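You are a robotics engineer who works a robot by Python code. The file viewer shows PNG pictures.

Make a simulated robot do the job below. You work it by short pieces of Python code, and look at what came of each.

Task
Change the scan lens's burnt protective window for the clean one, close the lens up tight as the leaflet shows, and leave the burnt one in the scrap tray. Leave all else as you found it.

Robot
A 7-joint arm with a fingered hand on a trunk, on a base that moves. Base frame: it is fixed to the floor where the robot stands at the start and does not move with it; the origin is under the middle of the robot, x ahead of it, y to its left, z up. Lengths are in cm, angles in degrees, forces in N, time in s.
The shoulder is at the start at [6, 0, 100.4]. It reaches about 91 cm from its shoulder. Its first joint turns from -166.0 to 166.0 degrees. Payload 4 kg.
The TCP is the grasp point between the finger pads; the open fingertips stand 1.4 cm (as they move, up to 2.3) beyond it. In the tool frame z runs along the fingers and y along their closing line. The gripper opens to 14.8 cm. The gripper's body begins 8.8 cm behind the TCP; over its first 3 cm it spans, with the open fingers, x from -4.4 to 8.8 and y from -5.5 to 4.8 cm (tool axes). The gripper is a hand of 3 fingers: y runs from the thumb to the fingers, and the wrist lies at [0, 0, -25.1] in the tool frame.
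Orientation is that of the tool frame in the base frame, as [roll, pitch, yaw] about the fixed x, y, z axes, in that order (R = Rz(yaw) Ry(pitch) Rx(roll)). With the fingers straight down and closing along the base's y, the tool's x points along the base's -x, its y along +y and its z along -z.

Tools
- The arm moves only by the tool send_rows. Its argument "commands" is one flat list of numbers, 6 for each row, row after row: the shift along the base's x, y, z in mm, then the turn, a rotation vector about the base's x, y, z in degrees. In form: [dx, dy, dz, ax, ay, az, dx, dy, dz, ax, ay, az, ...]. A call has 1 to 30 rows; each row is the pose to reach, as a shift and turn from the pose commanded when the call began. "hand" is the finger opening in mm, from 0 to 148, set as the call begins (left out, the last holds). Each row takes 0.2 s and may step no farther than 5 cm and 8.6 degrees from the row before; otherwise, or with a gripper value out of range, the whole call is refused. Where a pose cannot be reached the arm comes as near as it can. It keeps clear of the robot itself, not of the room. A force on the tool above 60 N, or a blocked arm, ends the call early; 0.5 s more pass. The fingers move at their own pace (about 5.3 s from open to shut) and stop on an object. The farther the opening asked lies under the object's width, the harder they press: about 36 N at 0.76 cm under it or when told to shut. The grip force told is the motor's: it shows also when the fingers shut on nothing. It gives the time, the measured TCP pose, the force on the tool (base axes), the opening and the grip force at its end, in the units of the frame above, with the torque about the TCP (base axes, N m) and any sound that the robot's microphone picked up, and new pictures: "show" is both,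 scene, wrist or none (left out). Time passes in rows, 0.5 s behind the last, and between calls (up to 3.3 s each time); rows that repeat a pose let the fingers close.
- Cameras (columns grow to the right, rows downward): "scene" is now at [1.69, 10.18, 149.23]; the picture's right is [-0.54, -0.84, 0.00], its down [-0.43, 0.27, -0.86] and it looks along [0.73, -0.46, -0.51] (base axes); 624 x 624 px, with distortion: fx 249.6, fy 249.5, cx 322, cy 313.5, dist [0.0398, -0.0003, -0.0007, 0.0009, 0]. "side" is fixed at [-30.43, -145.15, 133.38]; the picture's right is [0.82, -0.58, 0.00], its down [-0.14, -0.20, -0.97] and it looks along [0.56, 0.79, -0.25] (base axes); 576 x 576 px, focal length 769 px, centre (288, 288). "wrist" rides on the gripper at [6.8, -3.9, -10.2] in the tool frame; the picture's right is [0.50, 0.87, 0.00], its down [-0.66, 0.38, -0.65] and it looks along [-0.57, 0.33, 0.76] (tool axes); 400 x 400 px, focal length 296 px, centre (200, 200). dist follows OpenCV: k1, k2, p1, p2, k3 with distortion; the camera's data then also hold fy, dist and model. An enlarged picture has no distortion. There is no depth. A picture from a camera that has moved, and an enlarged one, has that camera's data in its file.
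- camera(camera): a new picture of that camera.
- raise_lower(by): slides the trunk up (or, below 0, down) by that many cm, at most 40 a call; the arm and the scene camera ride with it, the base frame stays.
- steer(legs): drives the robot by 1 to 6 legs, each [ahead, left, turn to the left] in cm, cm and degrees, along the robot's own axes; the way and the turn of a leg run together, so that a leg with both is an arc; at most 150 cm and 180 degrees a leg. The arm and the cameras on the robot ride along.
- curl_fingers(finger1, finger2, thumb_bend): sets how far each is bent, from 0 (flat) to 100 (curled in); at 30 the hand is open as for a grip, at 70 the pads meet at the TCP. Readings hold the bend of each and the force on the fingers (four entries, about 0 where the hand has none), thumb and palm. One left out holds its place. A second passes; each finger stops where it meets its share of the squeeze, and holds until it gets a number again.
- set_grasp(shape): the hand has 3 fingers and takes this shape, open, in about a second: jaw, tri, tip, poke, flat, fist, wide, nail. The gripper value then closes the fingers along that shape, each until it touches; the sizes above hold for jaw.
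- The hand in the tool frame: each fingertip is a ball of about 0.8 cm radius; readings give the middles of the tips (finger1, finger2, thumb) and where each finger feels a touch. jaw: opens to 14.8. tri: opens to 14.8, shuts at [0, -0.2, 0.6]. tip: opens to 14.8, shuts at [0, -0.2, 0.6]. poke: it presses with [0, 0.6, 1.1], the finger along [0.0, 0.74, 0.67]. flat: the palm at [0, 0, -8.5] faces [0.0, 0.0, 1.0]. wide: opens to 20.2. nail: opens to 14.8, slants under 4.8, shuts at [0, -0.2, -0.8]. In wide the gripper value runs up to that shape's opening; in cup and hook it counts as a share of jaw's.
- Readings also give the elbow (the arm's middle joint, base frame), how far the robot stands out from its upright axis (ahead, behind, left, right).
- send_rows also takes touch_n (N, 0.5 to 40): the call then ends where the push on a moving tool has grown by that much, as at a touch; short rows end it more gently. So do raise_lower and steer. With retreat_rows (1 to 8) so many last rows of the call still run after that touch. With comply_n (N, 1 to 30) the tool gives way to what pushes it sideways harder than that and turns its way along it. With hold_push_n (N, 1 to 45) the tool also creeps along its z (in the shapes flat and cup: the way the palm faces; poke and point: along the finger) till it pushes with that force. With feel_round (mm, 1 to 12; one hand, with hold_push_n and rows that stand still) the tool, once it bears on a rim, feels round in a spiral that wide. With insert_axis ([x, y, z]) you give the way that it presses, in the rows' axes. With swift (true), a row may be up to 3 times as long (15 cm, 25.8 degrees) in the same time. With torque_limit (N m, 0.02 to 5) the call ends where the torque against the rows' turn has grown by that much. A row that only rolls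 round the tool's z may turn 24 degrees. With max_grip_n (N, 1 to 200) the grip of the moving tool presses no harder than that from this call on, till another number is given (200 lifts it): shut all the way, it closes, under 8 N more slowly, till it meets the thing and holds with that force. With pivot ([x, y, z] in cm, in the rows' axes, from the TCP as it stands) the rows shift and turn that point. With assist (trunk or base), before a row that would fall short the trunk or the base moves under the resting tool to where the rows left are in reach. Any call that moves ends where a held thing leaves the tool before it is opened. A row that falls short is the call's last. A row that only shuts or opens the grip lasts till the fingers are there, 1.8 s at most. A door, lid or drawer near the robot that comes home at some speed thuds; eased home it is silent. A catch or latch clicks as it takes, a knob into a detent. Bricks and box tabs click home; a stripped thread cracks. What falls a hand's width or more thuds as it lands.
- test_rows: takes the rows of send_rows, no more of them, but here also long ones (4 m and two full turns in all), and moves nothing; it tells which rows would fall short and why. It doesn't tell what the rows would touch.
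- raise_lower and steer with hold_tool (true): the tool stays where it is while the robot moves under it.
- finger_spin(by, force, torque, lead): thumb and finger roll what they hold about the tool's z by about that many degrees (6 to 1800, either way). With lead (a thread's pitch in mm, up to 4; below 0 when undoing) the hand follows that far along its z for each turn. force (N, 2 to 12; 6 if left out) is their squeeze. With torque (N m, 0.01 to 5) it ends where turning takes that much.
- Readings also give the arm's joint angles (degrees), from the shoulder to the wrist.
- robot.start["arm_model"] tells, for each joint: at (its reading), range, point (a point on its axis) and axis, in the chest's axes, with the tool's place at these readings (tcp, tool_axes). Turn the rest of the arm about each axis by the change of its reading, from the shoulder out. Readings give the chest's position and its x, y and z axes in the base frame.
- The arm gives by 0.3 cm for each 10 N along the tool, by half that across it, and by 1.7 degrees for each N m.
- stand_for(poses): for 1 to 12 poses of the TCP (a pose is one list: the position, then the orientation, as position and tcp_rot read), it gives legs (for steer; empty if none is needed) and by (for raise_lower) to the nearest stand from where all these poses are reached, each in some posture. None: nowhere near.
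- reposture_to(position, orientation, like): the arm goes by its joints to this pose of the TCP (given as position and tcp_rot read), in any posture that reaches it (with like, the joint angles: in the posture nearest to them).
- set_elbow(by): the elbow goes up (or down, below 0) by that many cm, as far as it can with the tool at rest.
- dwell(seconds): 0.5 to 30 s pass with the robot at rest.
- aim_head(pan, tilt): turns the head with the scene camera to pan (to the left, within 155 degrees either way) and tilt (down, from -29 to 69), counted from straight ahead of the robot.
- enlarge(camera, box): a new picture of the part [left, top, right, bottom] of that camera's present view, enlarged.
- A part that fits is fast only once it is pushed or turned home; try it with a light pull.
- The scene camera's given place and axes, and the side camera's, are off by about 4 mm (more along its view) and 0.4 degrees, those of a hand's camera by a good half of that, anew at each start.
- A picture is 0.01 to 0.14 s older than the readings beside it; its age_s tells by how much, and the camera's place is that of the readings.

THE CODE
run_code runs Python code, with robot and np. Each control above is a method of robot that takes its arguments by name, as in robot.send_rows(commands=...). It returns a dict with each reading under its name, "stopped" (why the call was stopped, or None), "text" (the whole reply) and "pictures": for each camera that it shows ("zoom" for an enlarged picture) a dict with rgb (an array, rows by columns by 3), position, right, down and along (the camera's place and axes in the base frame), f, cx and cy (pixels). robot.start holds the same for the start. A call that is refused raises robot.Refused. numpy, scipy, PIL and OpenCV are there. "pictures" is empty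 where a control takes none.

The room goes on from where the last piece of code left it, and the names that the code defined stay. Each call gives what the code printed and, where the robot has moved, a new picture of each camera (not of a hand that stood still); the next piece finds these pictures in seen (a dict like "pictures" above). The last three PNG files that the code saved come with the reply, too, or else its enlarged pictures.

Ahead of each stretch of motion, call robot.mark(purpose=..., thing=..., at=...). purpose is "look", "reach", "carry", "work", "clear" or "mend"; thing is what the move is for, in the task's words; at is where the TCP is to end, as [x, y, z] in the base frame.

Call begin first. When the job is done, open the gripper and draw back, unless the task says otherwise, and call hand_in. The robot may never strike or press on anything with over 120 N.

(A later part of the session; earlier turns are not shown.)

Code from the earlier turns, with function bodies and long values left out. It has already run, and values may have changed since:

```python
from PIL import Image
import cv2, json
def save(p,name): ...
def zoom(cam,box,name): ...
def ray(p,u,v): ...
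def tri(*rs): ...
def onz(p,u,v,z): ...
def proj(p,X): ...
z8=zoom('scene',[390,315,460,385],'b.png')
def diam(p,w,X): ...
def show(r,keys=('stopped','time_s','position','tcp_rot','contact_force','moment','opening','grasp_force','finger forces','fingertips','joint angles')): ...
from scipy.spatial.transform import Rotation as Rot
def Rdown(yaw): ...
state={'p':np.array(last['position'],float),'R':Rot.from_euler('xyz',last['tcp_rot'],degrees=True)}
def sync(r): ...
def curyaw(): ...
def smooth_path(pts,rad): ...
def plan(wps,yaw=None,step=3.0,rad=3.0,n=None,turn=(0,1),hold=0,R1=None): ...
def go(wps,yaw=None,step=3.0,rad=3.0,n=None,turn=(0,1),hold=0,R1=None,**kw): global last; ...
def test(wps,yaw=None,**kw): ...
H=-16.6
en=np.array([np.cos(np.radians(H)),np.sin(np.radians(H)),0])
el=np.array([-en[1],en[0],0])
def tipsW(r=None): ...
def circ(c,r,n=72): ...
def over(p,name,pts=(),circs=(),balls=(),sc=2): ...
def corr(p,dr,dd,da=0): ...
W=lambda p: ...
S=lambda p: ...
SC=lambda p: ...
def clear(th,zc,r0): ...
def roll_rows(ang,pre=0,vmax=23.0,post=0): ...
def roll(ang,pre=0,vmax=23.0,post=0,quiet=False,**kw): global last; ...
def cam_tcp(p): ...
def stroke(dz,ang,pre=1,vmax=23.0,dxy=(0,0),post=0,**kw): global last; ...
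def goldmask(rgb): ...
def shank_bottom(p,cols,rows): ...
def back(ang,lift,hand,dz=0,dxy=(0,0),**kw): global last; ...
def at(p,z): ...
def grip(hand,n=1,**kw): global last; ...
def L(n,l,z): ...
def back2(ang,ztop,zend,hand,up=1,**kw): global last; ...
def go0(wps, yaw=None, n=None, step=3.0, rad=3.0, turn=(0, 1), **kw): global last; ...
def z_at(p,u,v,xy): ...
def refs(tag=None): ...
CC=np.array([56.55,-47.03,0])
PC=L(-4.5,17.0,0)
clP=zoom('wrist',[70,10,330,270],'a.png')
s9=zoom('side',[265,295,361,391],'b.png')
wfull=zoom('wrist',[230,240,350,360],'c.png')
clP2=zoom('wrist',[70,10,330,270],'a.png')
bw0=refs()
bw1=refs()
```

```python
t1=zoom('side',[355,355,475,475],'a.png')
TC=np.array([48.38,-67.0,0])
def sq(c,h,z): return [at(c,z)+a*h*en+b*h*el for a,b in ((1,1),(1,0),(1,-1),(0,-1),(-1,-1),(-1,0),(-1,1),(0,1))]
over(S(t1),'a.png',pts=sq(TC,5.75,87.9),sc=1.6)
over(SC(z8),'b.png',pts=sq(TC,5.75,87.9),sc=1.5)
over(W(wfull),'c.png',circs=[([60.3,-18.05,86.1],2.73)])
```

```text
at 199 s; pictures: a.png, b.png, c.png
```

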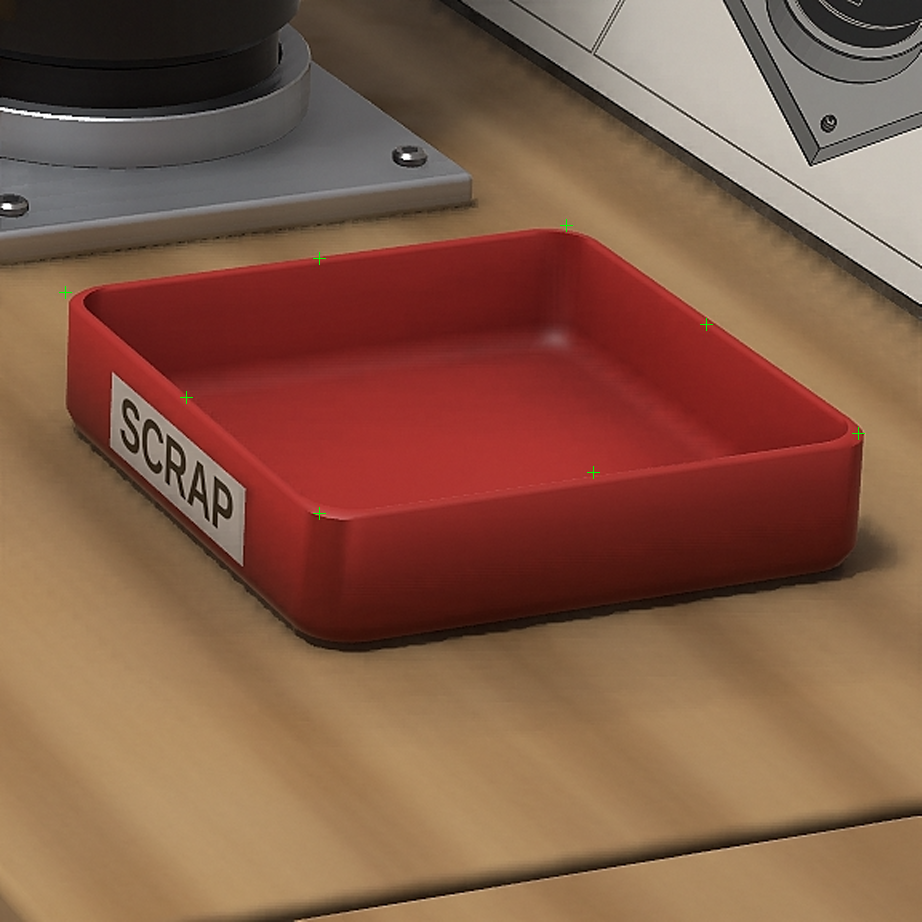

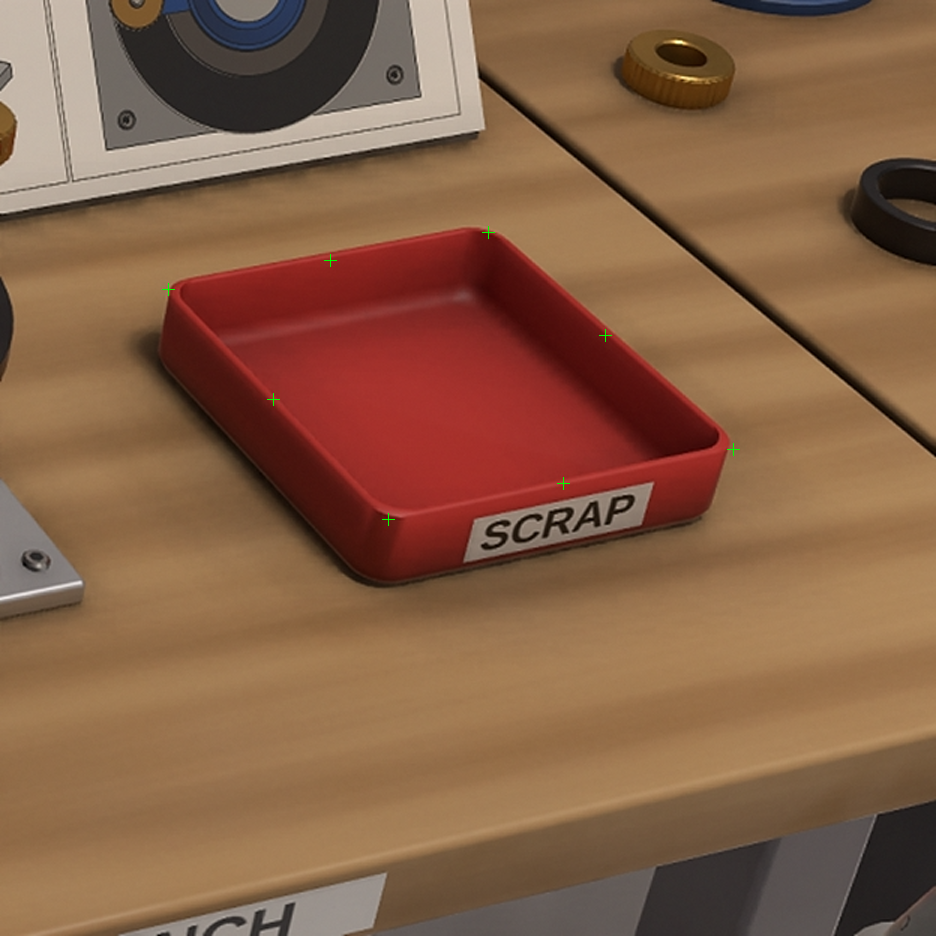

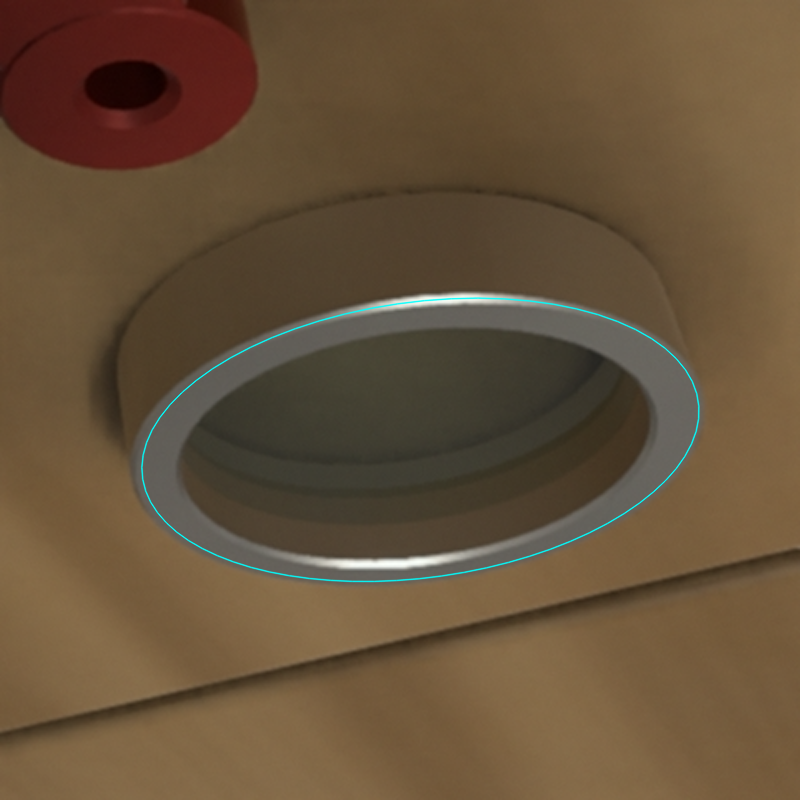

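```python
state['p']=np.array([56.58,-47.02,96.23]); state['R']=Rdown(210+H)
PT=TC+0.65*en+0.5*el
robot.mark(purpose='carry',thing='burnt protective window',at=list(at(PT,87.1)))
r=go([at(CC,100.5),at(PT,100.5),at(PT,88.3)],195+H,step=2.8,rad=[1.5,3.5],turn=(0.25,0.75))
wb=zoom('wrist',[0,0,400,400],'c.png'); over(wb,'c.png')
r=go([at(PT,86.7)],n=9,touch_n=2.5); print(r.get('touch'))
wb=zoom('wrist',[0,0,400,400],'a.png'); over(wb,'a.png')
t1=zoom('side',[355,335,475,455],'b.png'); over(t1,'b.png',sc=1.5)
```

```text
stopped: None; time_s: 203.6; position: [49.29, -66.73, 88.2]; tcp_rot: [-180.0, -0.1, 178.2]; contact_force: [0.0, 0.2, -1.2]; moment: [0.02, 0.01, 0.0]; opening: 5.15; grasp_force: 5.6; finger forces: [5.0, 5.0, 0.1, 0.0, 5.4, 0.0]; fingertips: [[2.83, 1.74, 0.55], [-2.91, 1.67, 0.54], [0.0, -3.25, 0.62]]; joint angles: [30.7, 33.5, 9.2, 87.3, -6.0, 59.7, -124.5]
cmd [ 49.146 -66.707  88.3  ]
time_s: 205.6
position: [49.24, -66.79, 87.07]
tcp_rot: [-180.0, -0.1, 178.2]
contact_force: [0.3, -0.1, 1.1]
moment: [-0.02, 0.04, 0.02]
opening: 5.16
grasp_force: 5.8
shape: tip
bend: [56.0, 56.0, 56.0]
finger forces: [5.2, 5.2, 0.0, 0.0, 5.6, 0.0]
fingertips: [[2.83, 1.74, 0.55], [-2.91, 1.67, 0.54], [0.0, -3.25, 0.62]]
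touch: [[2.45, 1.35, 0.61], [-2.4, 1.43, 0.64], [0.01, -2.81, 0.51]]
joint angles: [30.7, 34.3, 9.1, 88.0, -6.2, 58.2, -124.4]
elbow: [25.57, -48.81, 126.26]
joints allow a turn about the tool's z of: [340.0, -80.0]
trunk travel left (down, up): [-43.9, 15.1]
robot x, y, heading: [4.72, -31.46, -16.5]
stands out: [58.4, 34.5, 32.8, 30.9]
chest position: [4.72, -31.41, 100.43]
chest axes: [[0.9594, -0.2821, -0.0001], [0.2821, 0.9594, 0.0], [0.0001, 0.0, 1.0]]
head pan, tilt: [-8.1, 44.9]
stopped in row 8: the force on the tool changed by as much as was asked; the commanded pose now lies on the row's line, as far along as the tool gotstopped: stopped in row 8: the force on the tool changed by as much as was asked; the commanded pose now lies on the row's line, as far along as the tool got; time_s: 205.6; position: [49.24, -66.79, 87.07]; tcp_rot: [-180.0, -0.1, 178.2]; contact_force: [0.3, -0.1, 1.1]; moment: [-0.02, 0.04, 0.02]; opening: 5.16; grasp_force: 5.8; finger forces: [5.2, 5.2, 0.0, 0.0, 5.6, 0.0]; fingertips: [[2.83, 1.74, 0.55], [-2.91, 1.67, 0.54], [0.0, -3.25, 0.62]]; joint angles: [30.7, 34.3, 9.1, 88.0, -6.2, 58.2, -124.4]
cmd [ 49.24 -66.79  87.07]
[[2.45, 1.35, 0.61], [-2.4, 1.43, 0.64], [0.01, -2.81, 0.51]]
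at 206 s; pictures: scene, wrist, side, c.png, a.png, b.png
```

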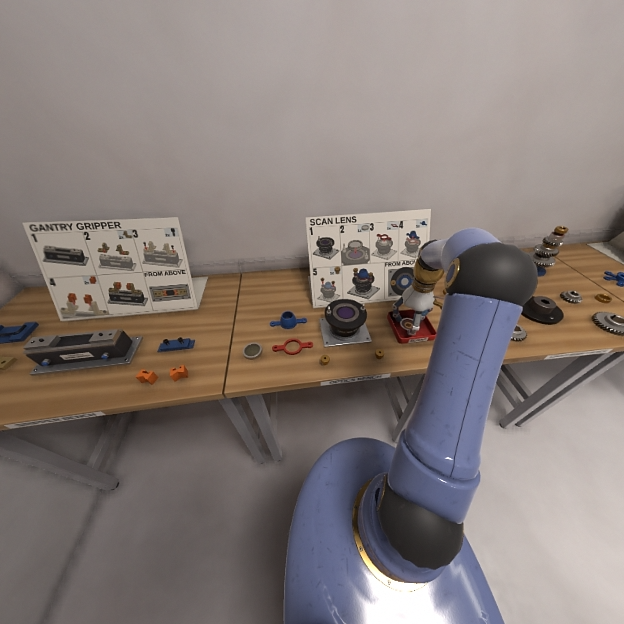

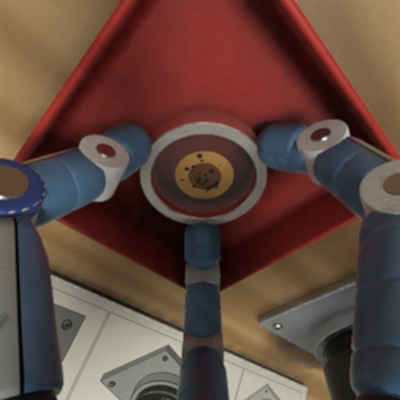

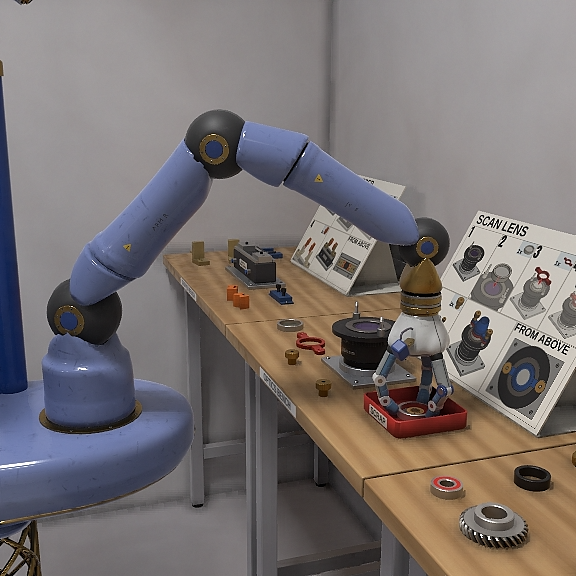

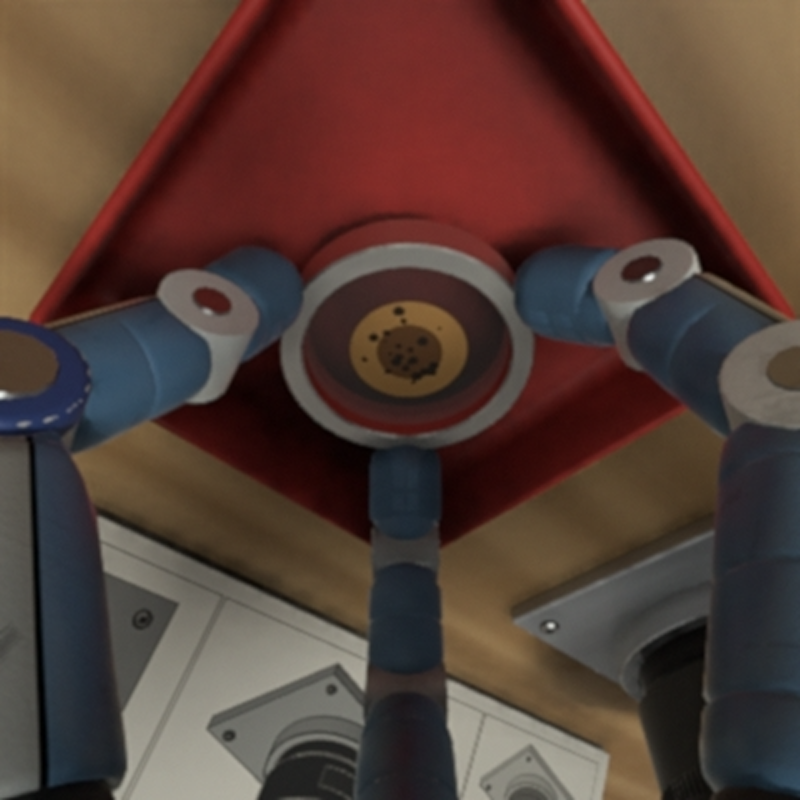

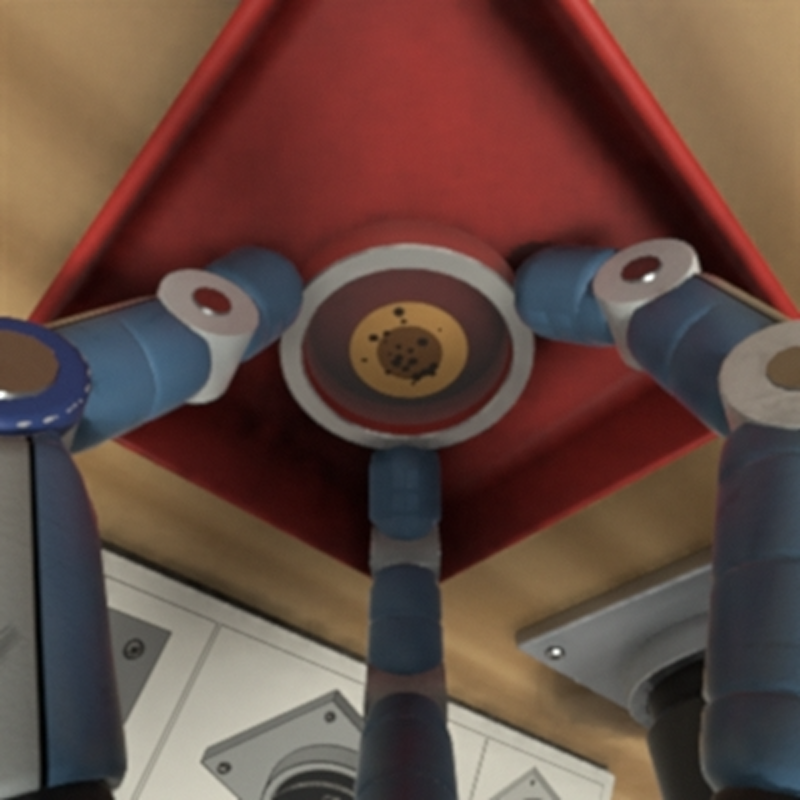

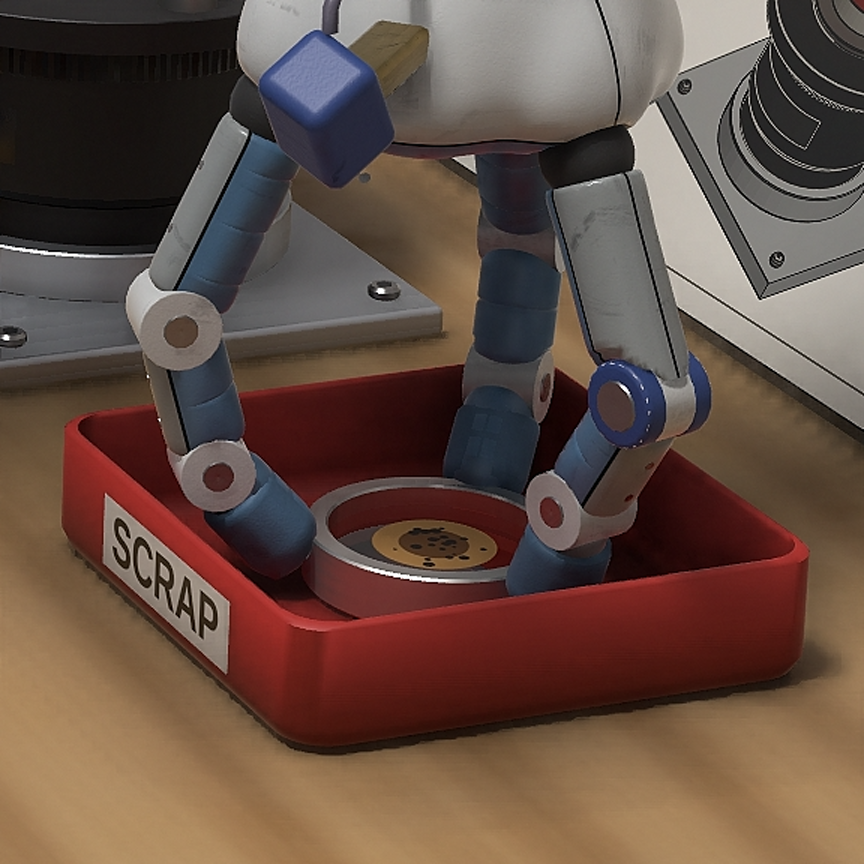

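```python
seat=zoom('scene',[315,285,380,350],'c.png')
state['p']=np.array([49.24,-66.76,87.05]); state['R']=Rdown(195+H)
PW=np.array([60.35,-18.07,0])
robot.mark(purpose='clear',thing='burnt protective window',at=list(at(PT,93)))
grip(59)
robot.mark(purpose='reach',thing='clean protective window',at=list(at(PW,86.75)))
r=go([at(PT,102),at(PW,102),at(PW,88.6)],210+H,step=4.0,rad=[6,6],turn=(0.2,0.8))
wb=zoom('wrist',[70,10,330,270],'a.png'); over(W(wb),'a.png',circs=[(at(PW,86.1),2.73)]); print(cam_tcp(wb))
s9=zoom('side',[245,270,341,366],'b.png'); over(S(s9),'b.png',circs=[(at(PW,86.1),2.73)],sc=1.5); over(seat,'c.png',sc=1.3)
```

```text
stopped: None; time_s: 206.7; position: [49.24, -66.79, 87.05]; tcp_rot: [-180.0, 0.0, 178.2]; contact_force: [0.3, -0.2, -0.5]; moment: [0.0, 0.01, -0.01]; opening: 5.82; grasp_force: 0.0; finger forces: [0.0, 0.0, 0.0, 0.1, 0.0, 0.0]; fingertips: [[3.18, 1.84, 0.65], [-3.26, 1.92, 0.6], [-0.01, -3.79, 0.58]]; touch: None
stopped: None; time_s: 212.6; position: [60.41, -17.91, 88.82]; tcp_rot: [-179.8, -0.1, -166.9]; contact_force: [-0.5, 0.9, 0.9]; moment: [-0.01, 0.0, -0.02]; opening: 5.84; grasp_force: 0.0; finger forces: [0.0, 0.0, 0.1, 0.0, 0.1, 0.1]; fingertips: [[3.18, 1.84, 0.65], [-3.26, 1.92, 0.6], [-0.01, -3.79, 0.58]]; joint angles: [-17.1, 36.5, 24.5, 84.1, -16.3, 63.0, -74.7]
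cmd [ 60.35 -18.07  88.6 ]
[ 60.201 -17.88   88.86 ]
at 213 s; pictures: scene, wrist, side, a.png, b.png, c.png
```

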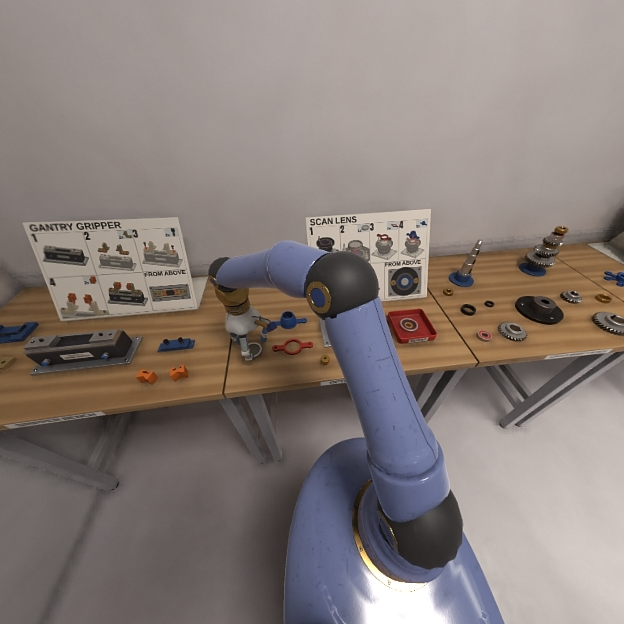

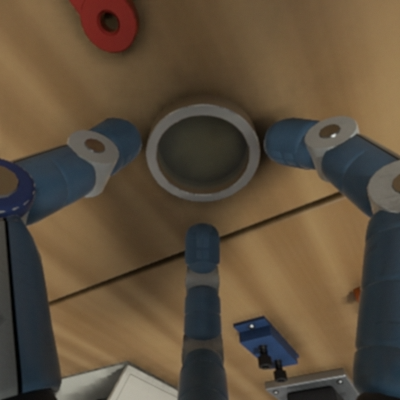

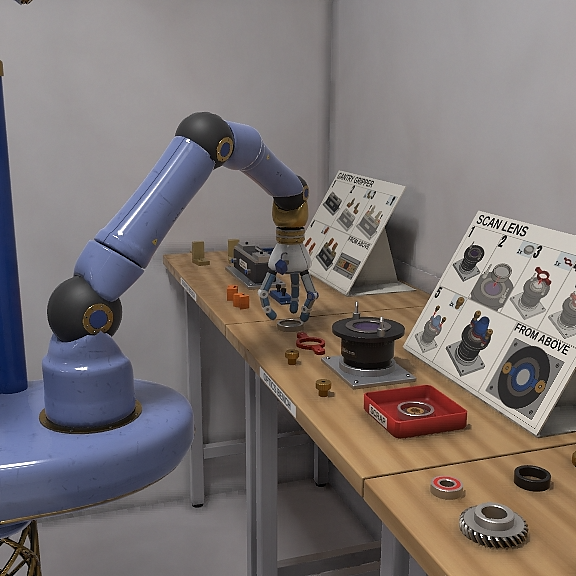

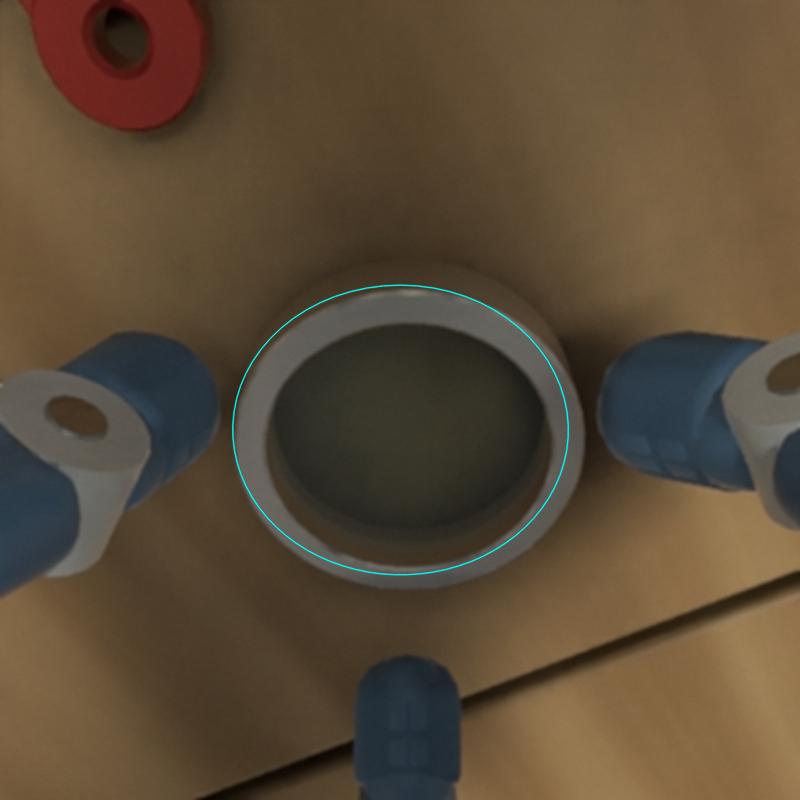

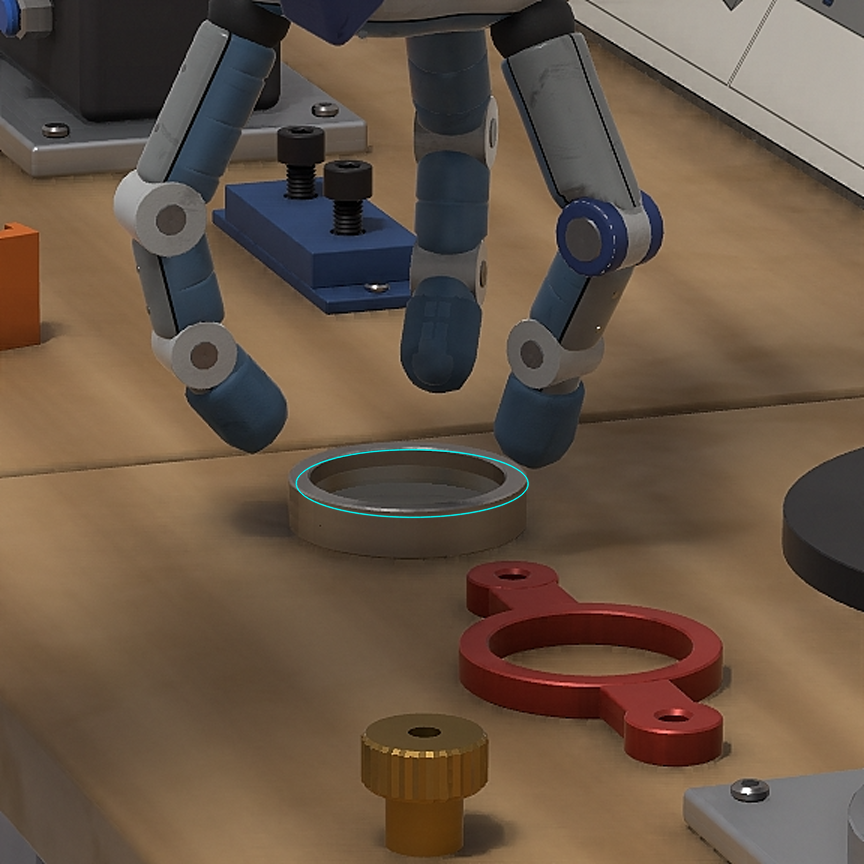

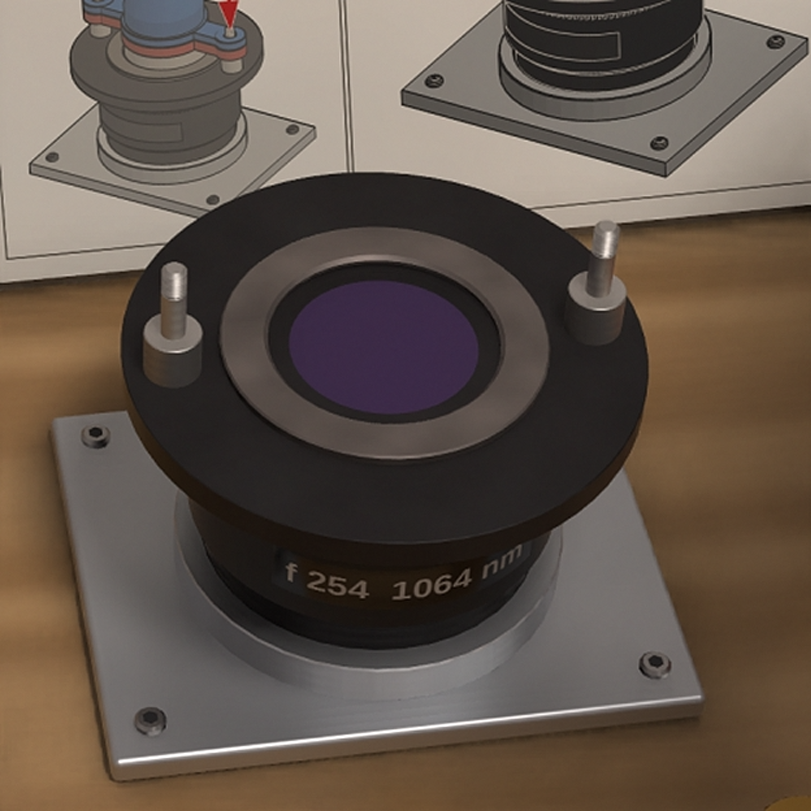

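```python
r=go([at(PW,86.68)],n=5,touch_n=5,hand=63)
grip(40,n=2,max_grip_n=6)
cw0=zoom('wrist',[70,10,330,270],'a.png'); print(cam_tcp(cw0))
def blend(p,q,name,sc=2):
    a=cv2.cvtColor(np.ascontiguousarray(p['rgb']).astype(np.uint8),cv2.COLOR_RGB2GRAY); b=cv2.cvtColor(np.ascontiguousarray(q['rgb']).astype(np.uint8),cv2.COLOR_RGB2GRAY)
    Image.fromarray(cv2.resize(np.dstack([a,b,b]),None,fx=sc,fy=sc,interpolation=cv2.INTER_CUBIC)).save(name)
def edges_on(p,q,name,sc=2,lo=25,hi=60):
    # edges of reference q drawn on picture p
    im=cv2.resize(np.ascontiguousarray(p['rgb']).astype(np.uint8),None,fx=sc,fy=sc,interpolation=cv2.INTER_CUBIC)
    b=cv2.GaussianBlur(cv2.resize(np.ascontiguousarray(q['rgb']).astype(np.uint8),None,fx=sc,fy=sc,interpolation=cv2.INTER_CUBIC),(0,0),1)
    e=cv2.Canny(b,lo,hi); im[e>0]=(0,255,0); Image.fromarray(im).save(name)
edges_on(cw0,bw0['w'],'a.png')
```

```text
stopped: None; time_s: 214.1; position: [60.48, -18.09, 86.74]; tcp_rot: [-179.8, -0.1, -166.9]; contact_force: [1.1, 0.4, -0.2]; moment: [0.01, 0.04, -0.01]; opening: 6.27; grasp_force: 0.1; finger forces: [0.0, 0.0, 0.0, 0.0, 0.1, 0.0]; fingertips: [[3.42, 1.87, 0.55], [-3.41, 1.94, 0.59], [0.01, -4.03, 0.63]]; joint angles: [-17.3, 38.0, 24.1, 85.3, -17.0, 60.4, -74.2]
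cmd [ 60.35 -18.07  86.68]
stopped: None; time_s: 215.1; position: [60.49, -18.08, 86.71]; tcp_rot: [-179.8, -0.1, -166.9]; contact_force: [-1.6, -0.1, -0.1]; moment: [0.0, 0.0, 0.03]; opening: 5.11; grasp_force: 5.9; finger forces: [5.4, 5.3, 0.0, 0.0, 5.3, 0.1]; fingertips: [[2.88, 1.72, 0.52], [-2.87, 1.67, 0.61], [-0.02, -3.23, 0.58]]; touch: [[2.33, 1.4, 0.61], [-2.36, 1.41, 0.63], [0.13, -2.74, 0.66]]
[ 60.361 -17.87   86.75 ]
at 215 s; pictures: scene, wrist, side, a.png
```

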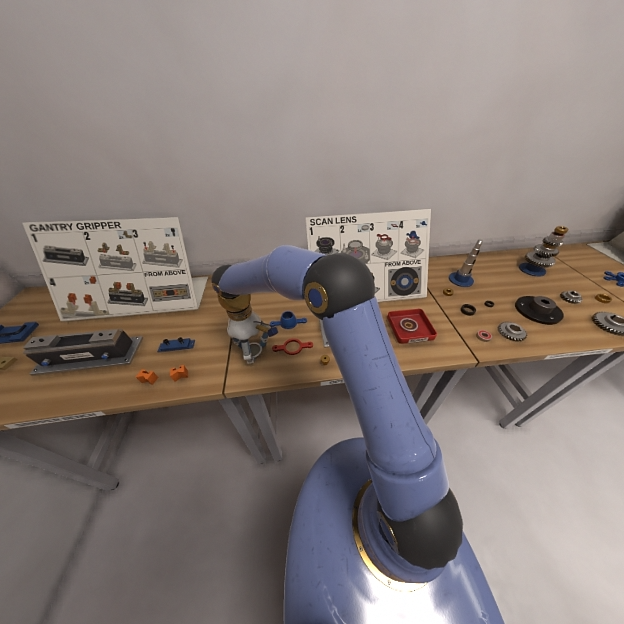

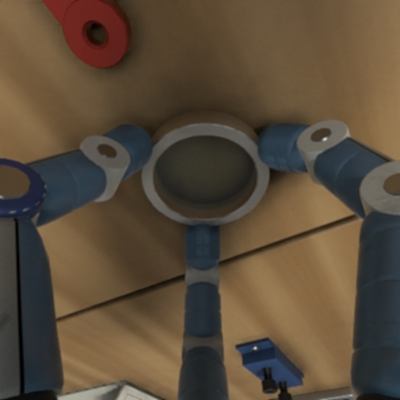

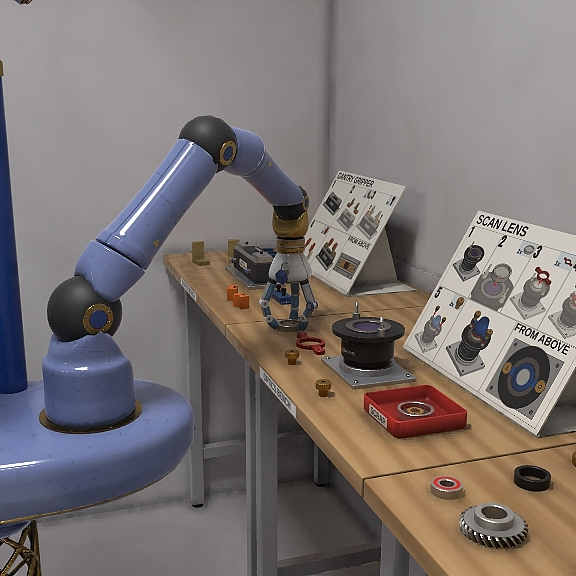

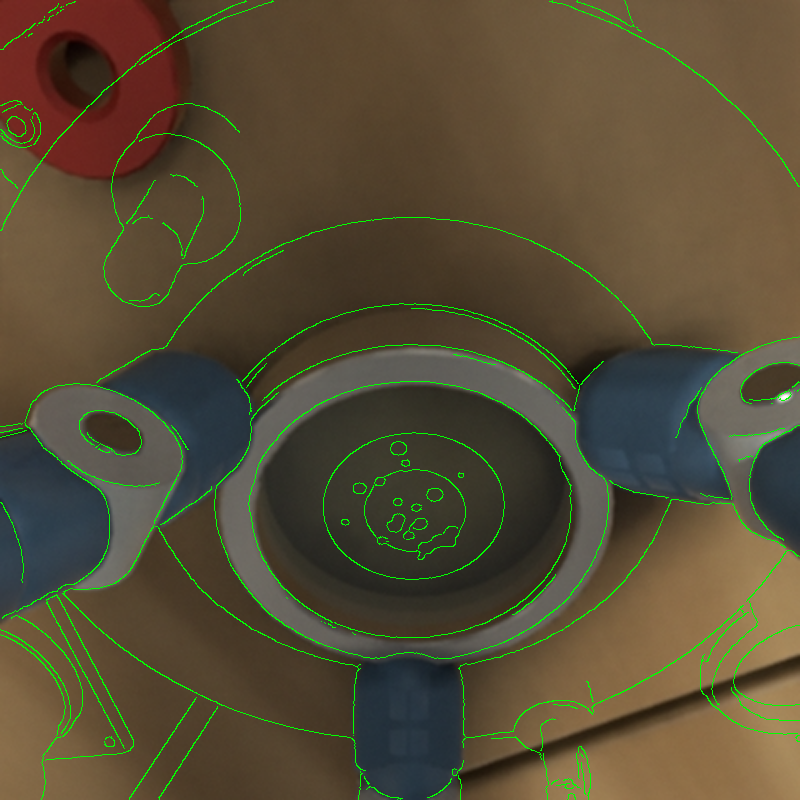

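```python
state['p']=state['p']+[0.04,0.08,0.06]
robot.mark(purpose='carry',thing='clean protective window',at=list(at(CC,95.15)))
r=go([at(state['p'],100.8),at(CC,100.8),at(CC,96.0)],step=3.0,rad=[6,1.6])
tmp=refs()
edges_on(tmp['w'],bw1['w'],'a.png'); edges_on(tmp['s'],bw0['s'],'b.png',sc=1.7); edges_on(tmp['h'],bw1['h'],'c.png',sc=1.4)
```

```text
stopped: None; time_s: 220.1; position: [56.54, -47.12, 96.13]; tcp_rot: [-179.8, -0.1, -166.9]; contact_force: [0.1, 0.7, -0.1]; moment: [0.01, 0.0, 0.03]; opening: 5.09; grasp_force: 6.1; finger forces: [5.8, 5.2, 0.1, 0.1, 5.1, 0.1]; fingertips: [[2.88, 1.72, 0.52], [-2.87, 1.67, 0.61], [-0.02, -3.23, 0.58]]; joint angles: [15.1, 24.5, 20.1, 88.4, -9.1, 68.6, -112.8]
cmd [ 56.55 -47.03  96.  ]
[ 56.441 -47.17   96.06 ]
at 220 s; pictures: scene, wrist, side, a.png, b.png, c.png
```

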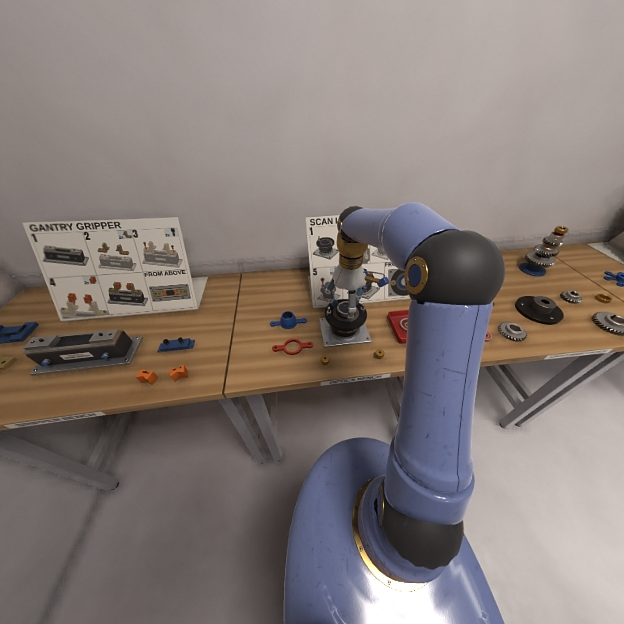

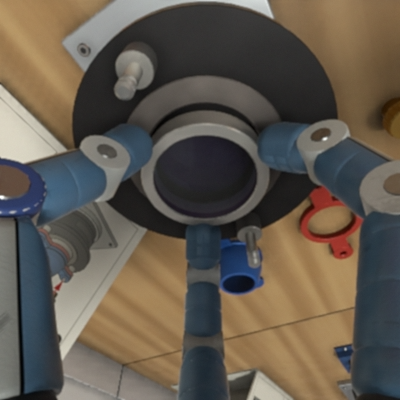

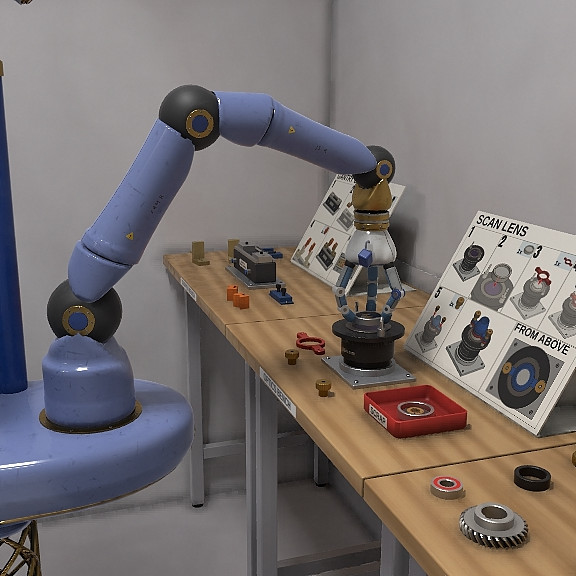

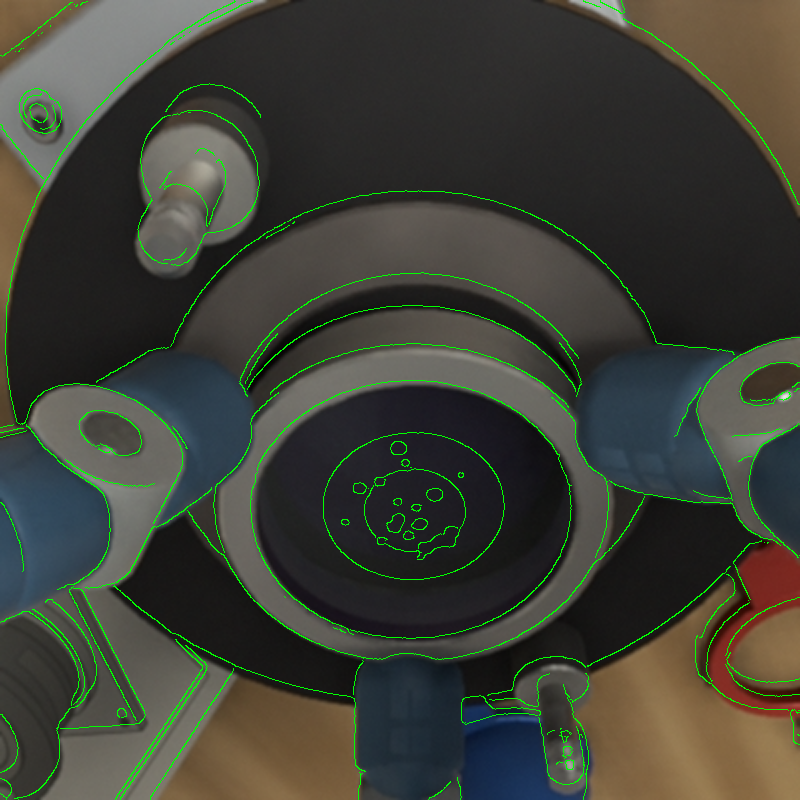

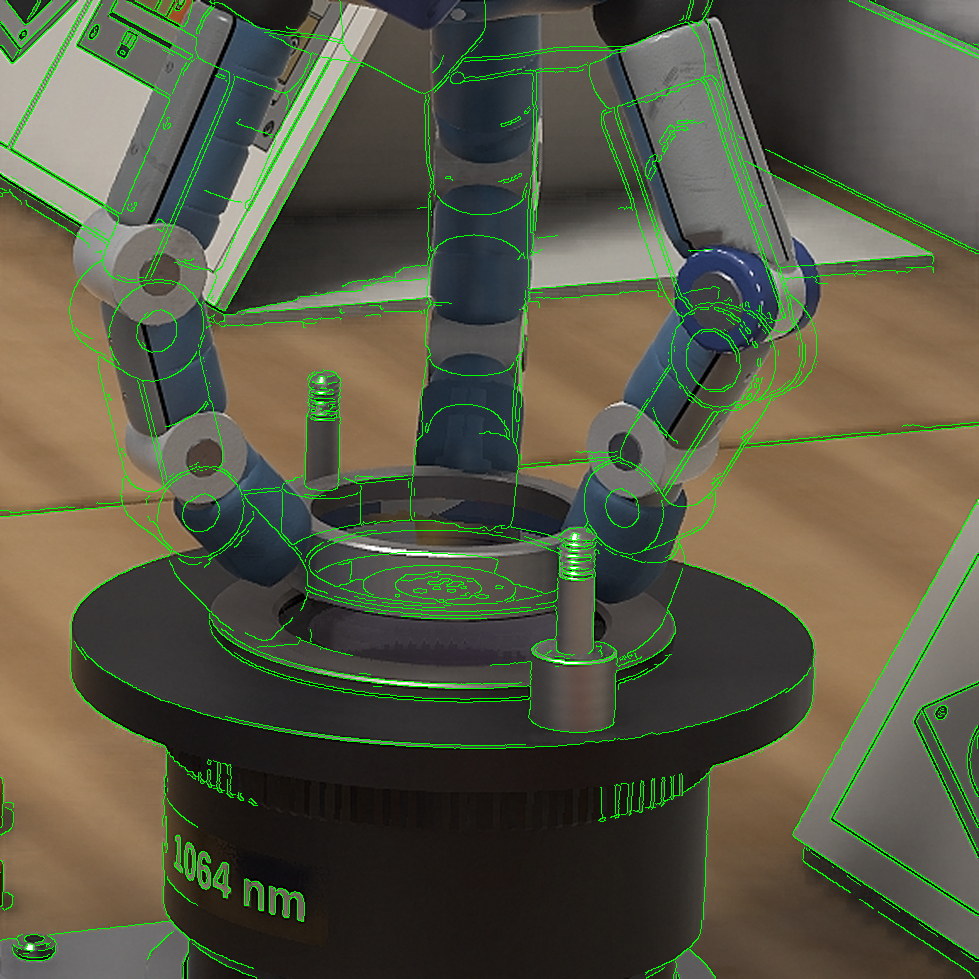

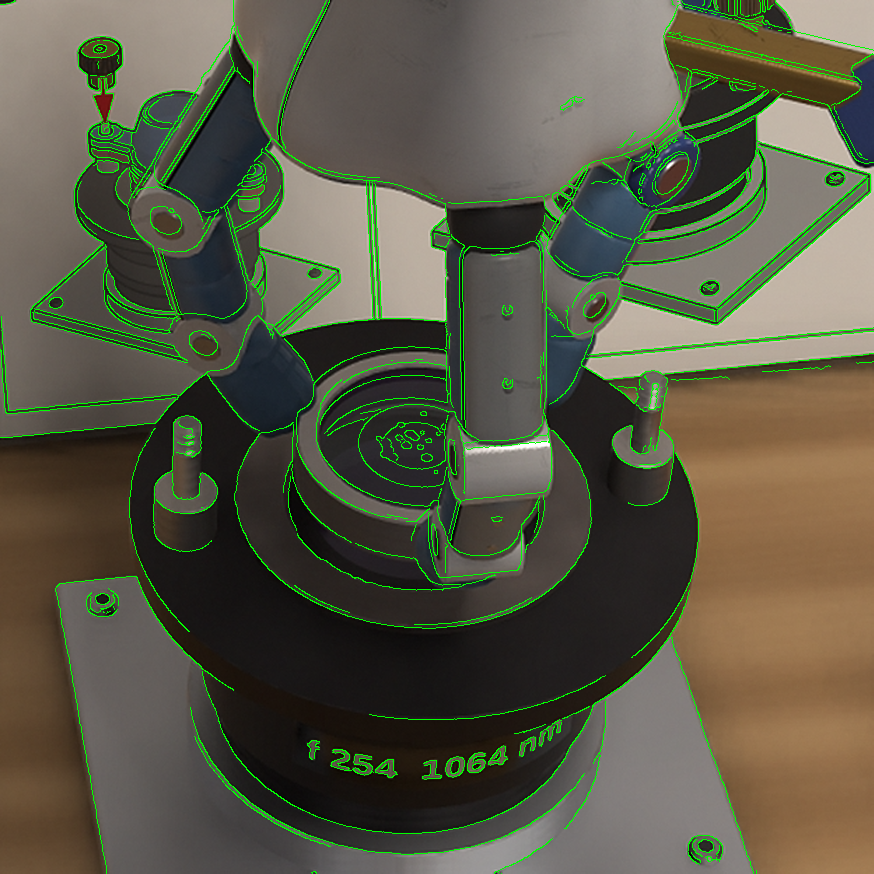

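```python
def gray(p): return cv2.cvtColor(np.ascontiguousarray(p['rgb']).astype(np.uint8),cv2.COLOR_RGB2GRAY).astype(np.float32)
def track(p,q,u,v,h=18,s=70,col=True):
    A=np.ascontiguousarray(p['rgb']).astype(np.float32); B=np.ascontiguousarray(q['rgb']).astype(np.float32)
    u,v=int(round(u)),int(round(v)); T=A[v-h:v+h+1,u-h:u+h+1]
    x0,y0=max(0,u-h-s),max(0,v-h-s); Wn=B[y0:v+h+s+1,x0:u+h+s+1]
    m=cv2.matchTemplate(Wn,T,cv2.TM_CCOEFF_NORMED); _,mx,_,(x,y)=cv2.minMaxLoc(m)
    def sub(a,b,c): return 0.5*(a-c)/(a-2*b+c)
    dx=sub(*m[y,x-1:x+2]) if 0<x<m.shape[1]-1 else 0; dy=sub(*m[y-1:y+2,x]) if 0<y<m.shape[0]-1 else 0
    return np.array([x0+x+dx+h-u,y0+y+dy+h-v]),mx
def jac(p,X): return np.array([(proj(p,np.array(X)+e*0.1)-proj(p,np.array(X)-e*0.1))/0.2 for e in np.eye(3)]).T
def shift(cur,ref,feats):
    A=[];b=[]
    for k,u,v,X in feats:
        d,mx=track(cur[k],ref[k],u,v); print(k,d,round(mx,2)); A.append(jac(cur[k],X)); b.append(d)
    A=np.vstack(A);b=np.concatenate(b); x=np.linalg.lstsq(A,b,rcond=None)[0]; print('move',x,'res',A@x-b); return x
def fpos(az,r,z): return at(CC,z)+r*(np.cos(np.radians(az))*en+np.sin(np.radians(az))*el)
feats=[('s',204/1.7,457/1.7,fpos(180,4.8,97)),('s',625/1.7,452/1.7,fpos(300,4.8,97)),('h',205/1.4,345/1.4,fpos(60,4.8,97)),('h',597/1.4,306/1.4,fpos(300,4.8,97))]
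d0=shift(tmp,bw0,feats); d1=shift(tmp,bw1,feats)
```

```text
s [-2.039 32.079] 0.98
s [-1.478 33.218] 0.94
h [-4.799 22.95 ] 0.67
h [-7.755 24.339] 0.93
move [ 0.071  0.114 -1.013] res [ 0.824  0.282 -0.58  -0.517 -0.216  0.882  0.262 -0.527]
s [ 1.321 -2.967] 0.95
s [ 2.083 -2.665] 0.96
h [-2.074 -4.119] 0.86
h [-1.917 -3.522] 0.96
move [0.094 0.025 0.073] res [ 0.705 -0.152 -0.151 -0.498  0.094  0.739 -0.048  0.178]
at 220 s; pictures: none, as the robot has not moved
```

```python
p=state['p']+[0.08,0.08,0]
r=go([at(p,95.75),at(p,94.8)],n=8,rad=0.1,touch_n=3); print(r.get('touch'))
tmp=refs()
edges_on(tmp['w'],bw0['w'],'a.png'); edges_on(tmp['s'],bw0['s'],'b.png',sc=1.7)
```

```text
time_s: 222.3
position: [56.64, -46.97, 95.02]
tcp_rot: [-179.8, 0.0, -166.9]
contact_force: [0.4, -1.1, 1.6]
moment: [0.01, -0.06, -0.01]
opening: 5.14
grasp_force: 6.2
shape: tip
bend: [56.0, 56.0, 57.0]
finger forces: [5.9, 7.0, 0.1, 0.0, 5.3, 0.0]
fingertips: [[2.89, 1.72, 0.53], [-2.87, 1.67, 0.61], [-0.02, -3.23, 0.58]]
touch: [[2.43, 1.38, 0.45], [-2.49, 1.47, 0.79], [0.13, -2.64, 0.62]]
joint angles: [15.0, 25.1, 20.1, 89.4, -9.2, 67.1, -112.5]
elbow: [25.96, -41.41, 129.35]
joints allow a turn about the tool's z of: [340.0, -100.0]
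trunk travel left (down, up): [-43.9, 15.1]
robot x, y, heading: [4.72, -31.46, -16.5]
stands out: [59.1, 34.5, 32.8, 30.9]
chest position: [4.72, -31.41, 100.43]
chest axes: [[0.9594, -0.2821, 0.0], [0.2821, 0.9594, 0.0], [0.0, 0.0, 1.0]]
head pan, tilt: [-8.1, 44.9]
stopped in row 8: the force on the tool changed by as much as was asked; the commanded pose now lies on the row's line, as far along as the tool gotstopped: stopped in row 8: the force on the tool changed by as much as was asked; the commanded pose now lies on the row's line, as far along as the tool got; time_s: 222.3; position: [56.64, -46.97, 95.02]; tcp_rot: [-179.8, 0.0, -166.9]; contact_force: [0.4, -1.1, 1.6]; moment: [0.01, -0.06, -0.01]; opening: 5.14; grasp_force: 6.2; finger forces: [5.9, 7.0, 0.1, 0.0, 5.3, 0.0]; fingertips: [[2.89, 1.72, 0.53], [-2.87, 1.67, 0.61], [-0.02, -3.23, 0.58]]; joint angles: [15.0, 25.1, 20.1, 89.4, -9.2, 67.1, -112.5]
cmd [ 56.64 -46.97  95.02]
[[2.43, 1.38, 0.45], [-2.49, 1.47, 0.79], [0.13, -2.64, 0.62]]
[ 56.557 -47.055  95.066]
at 222 s; pictures: scene, wrist, side, c.png, a.png, b.png
```

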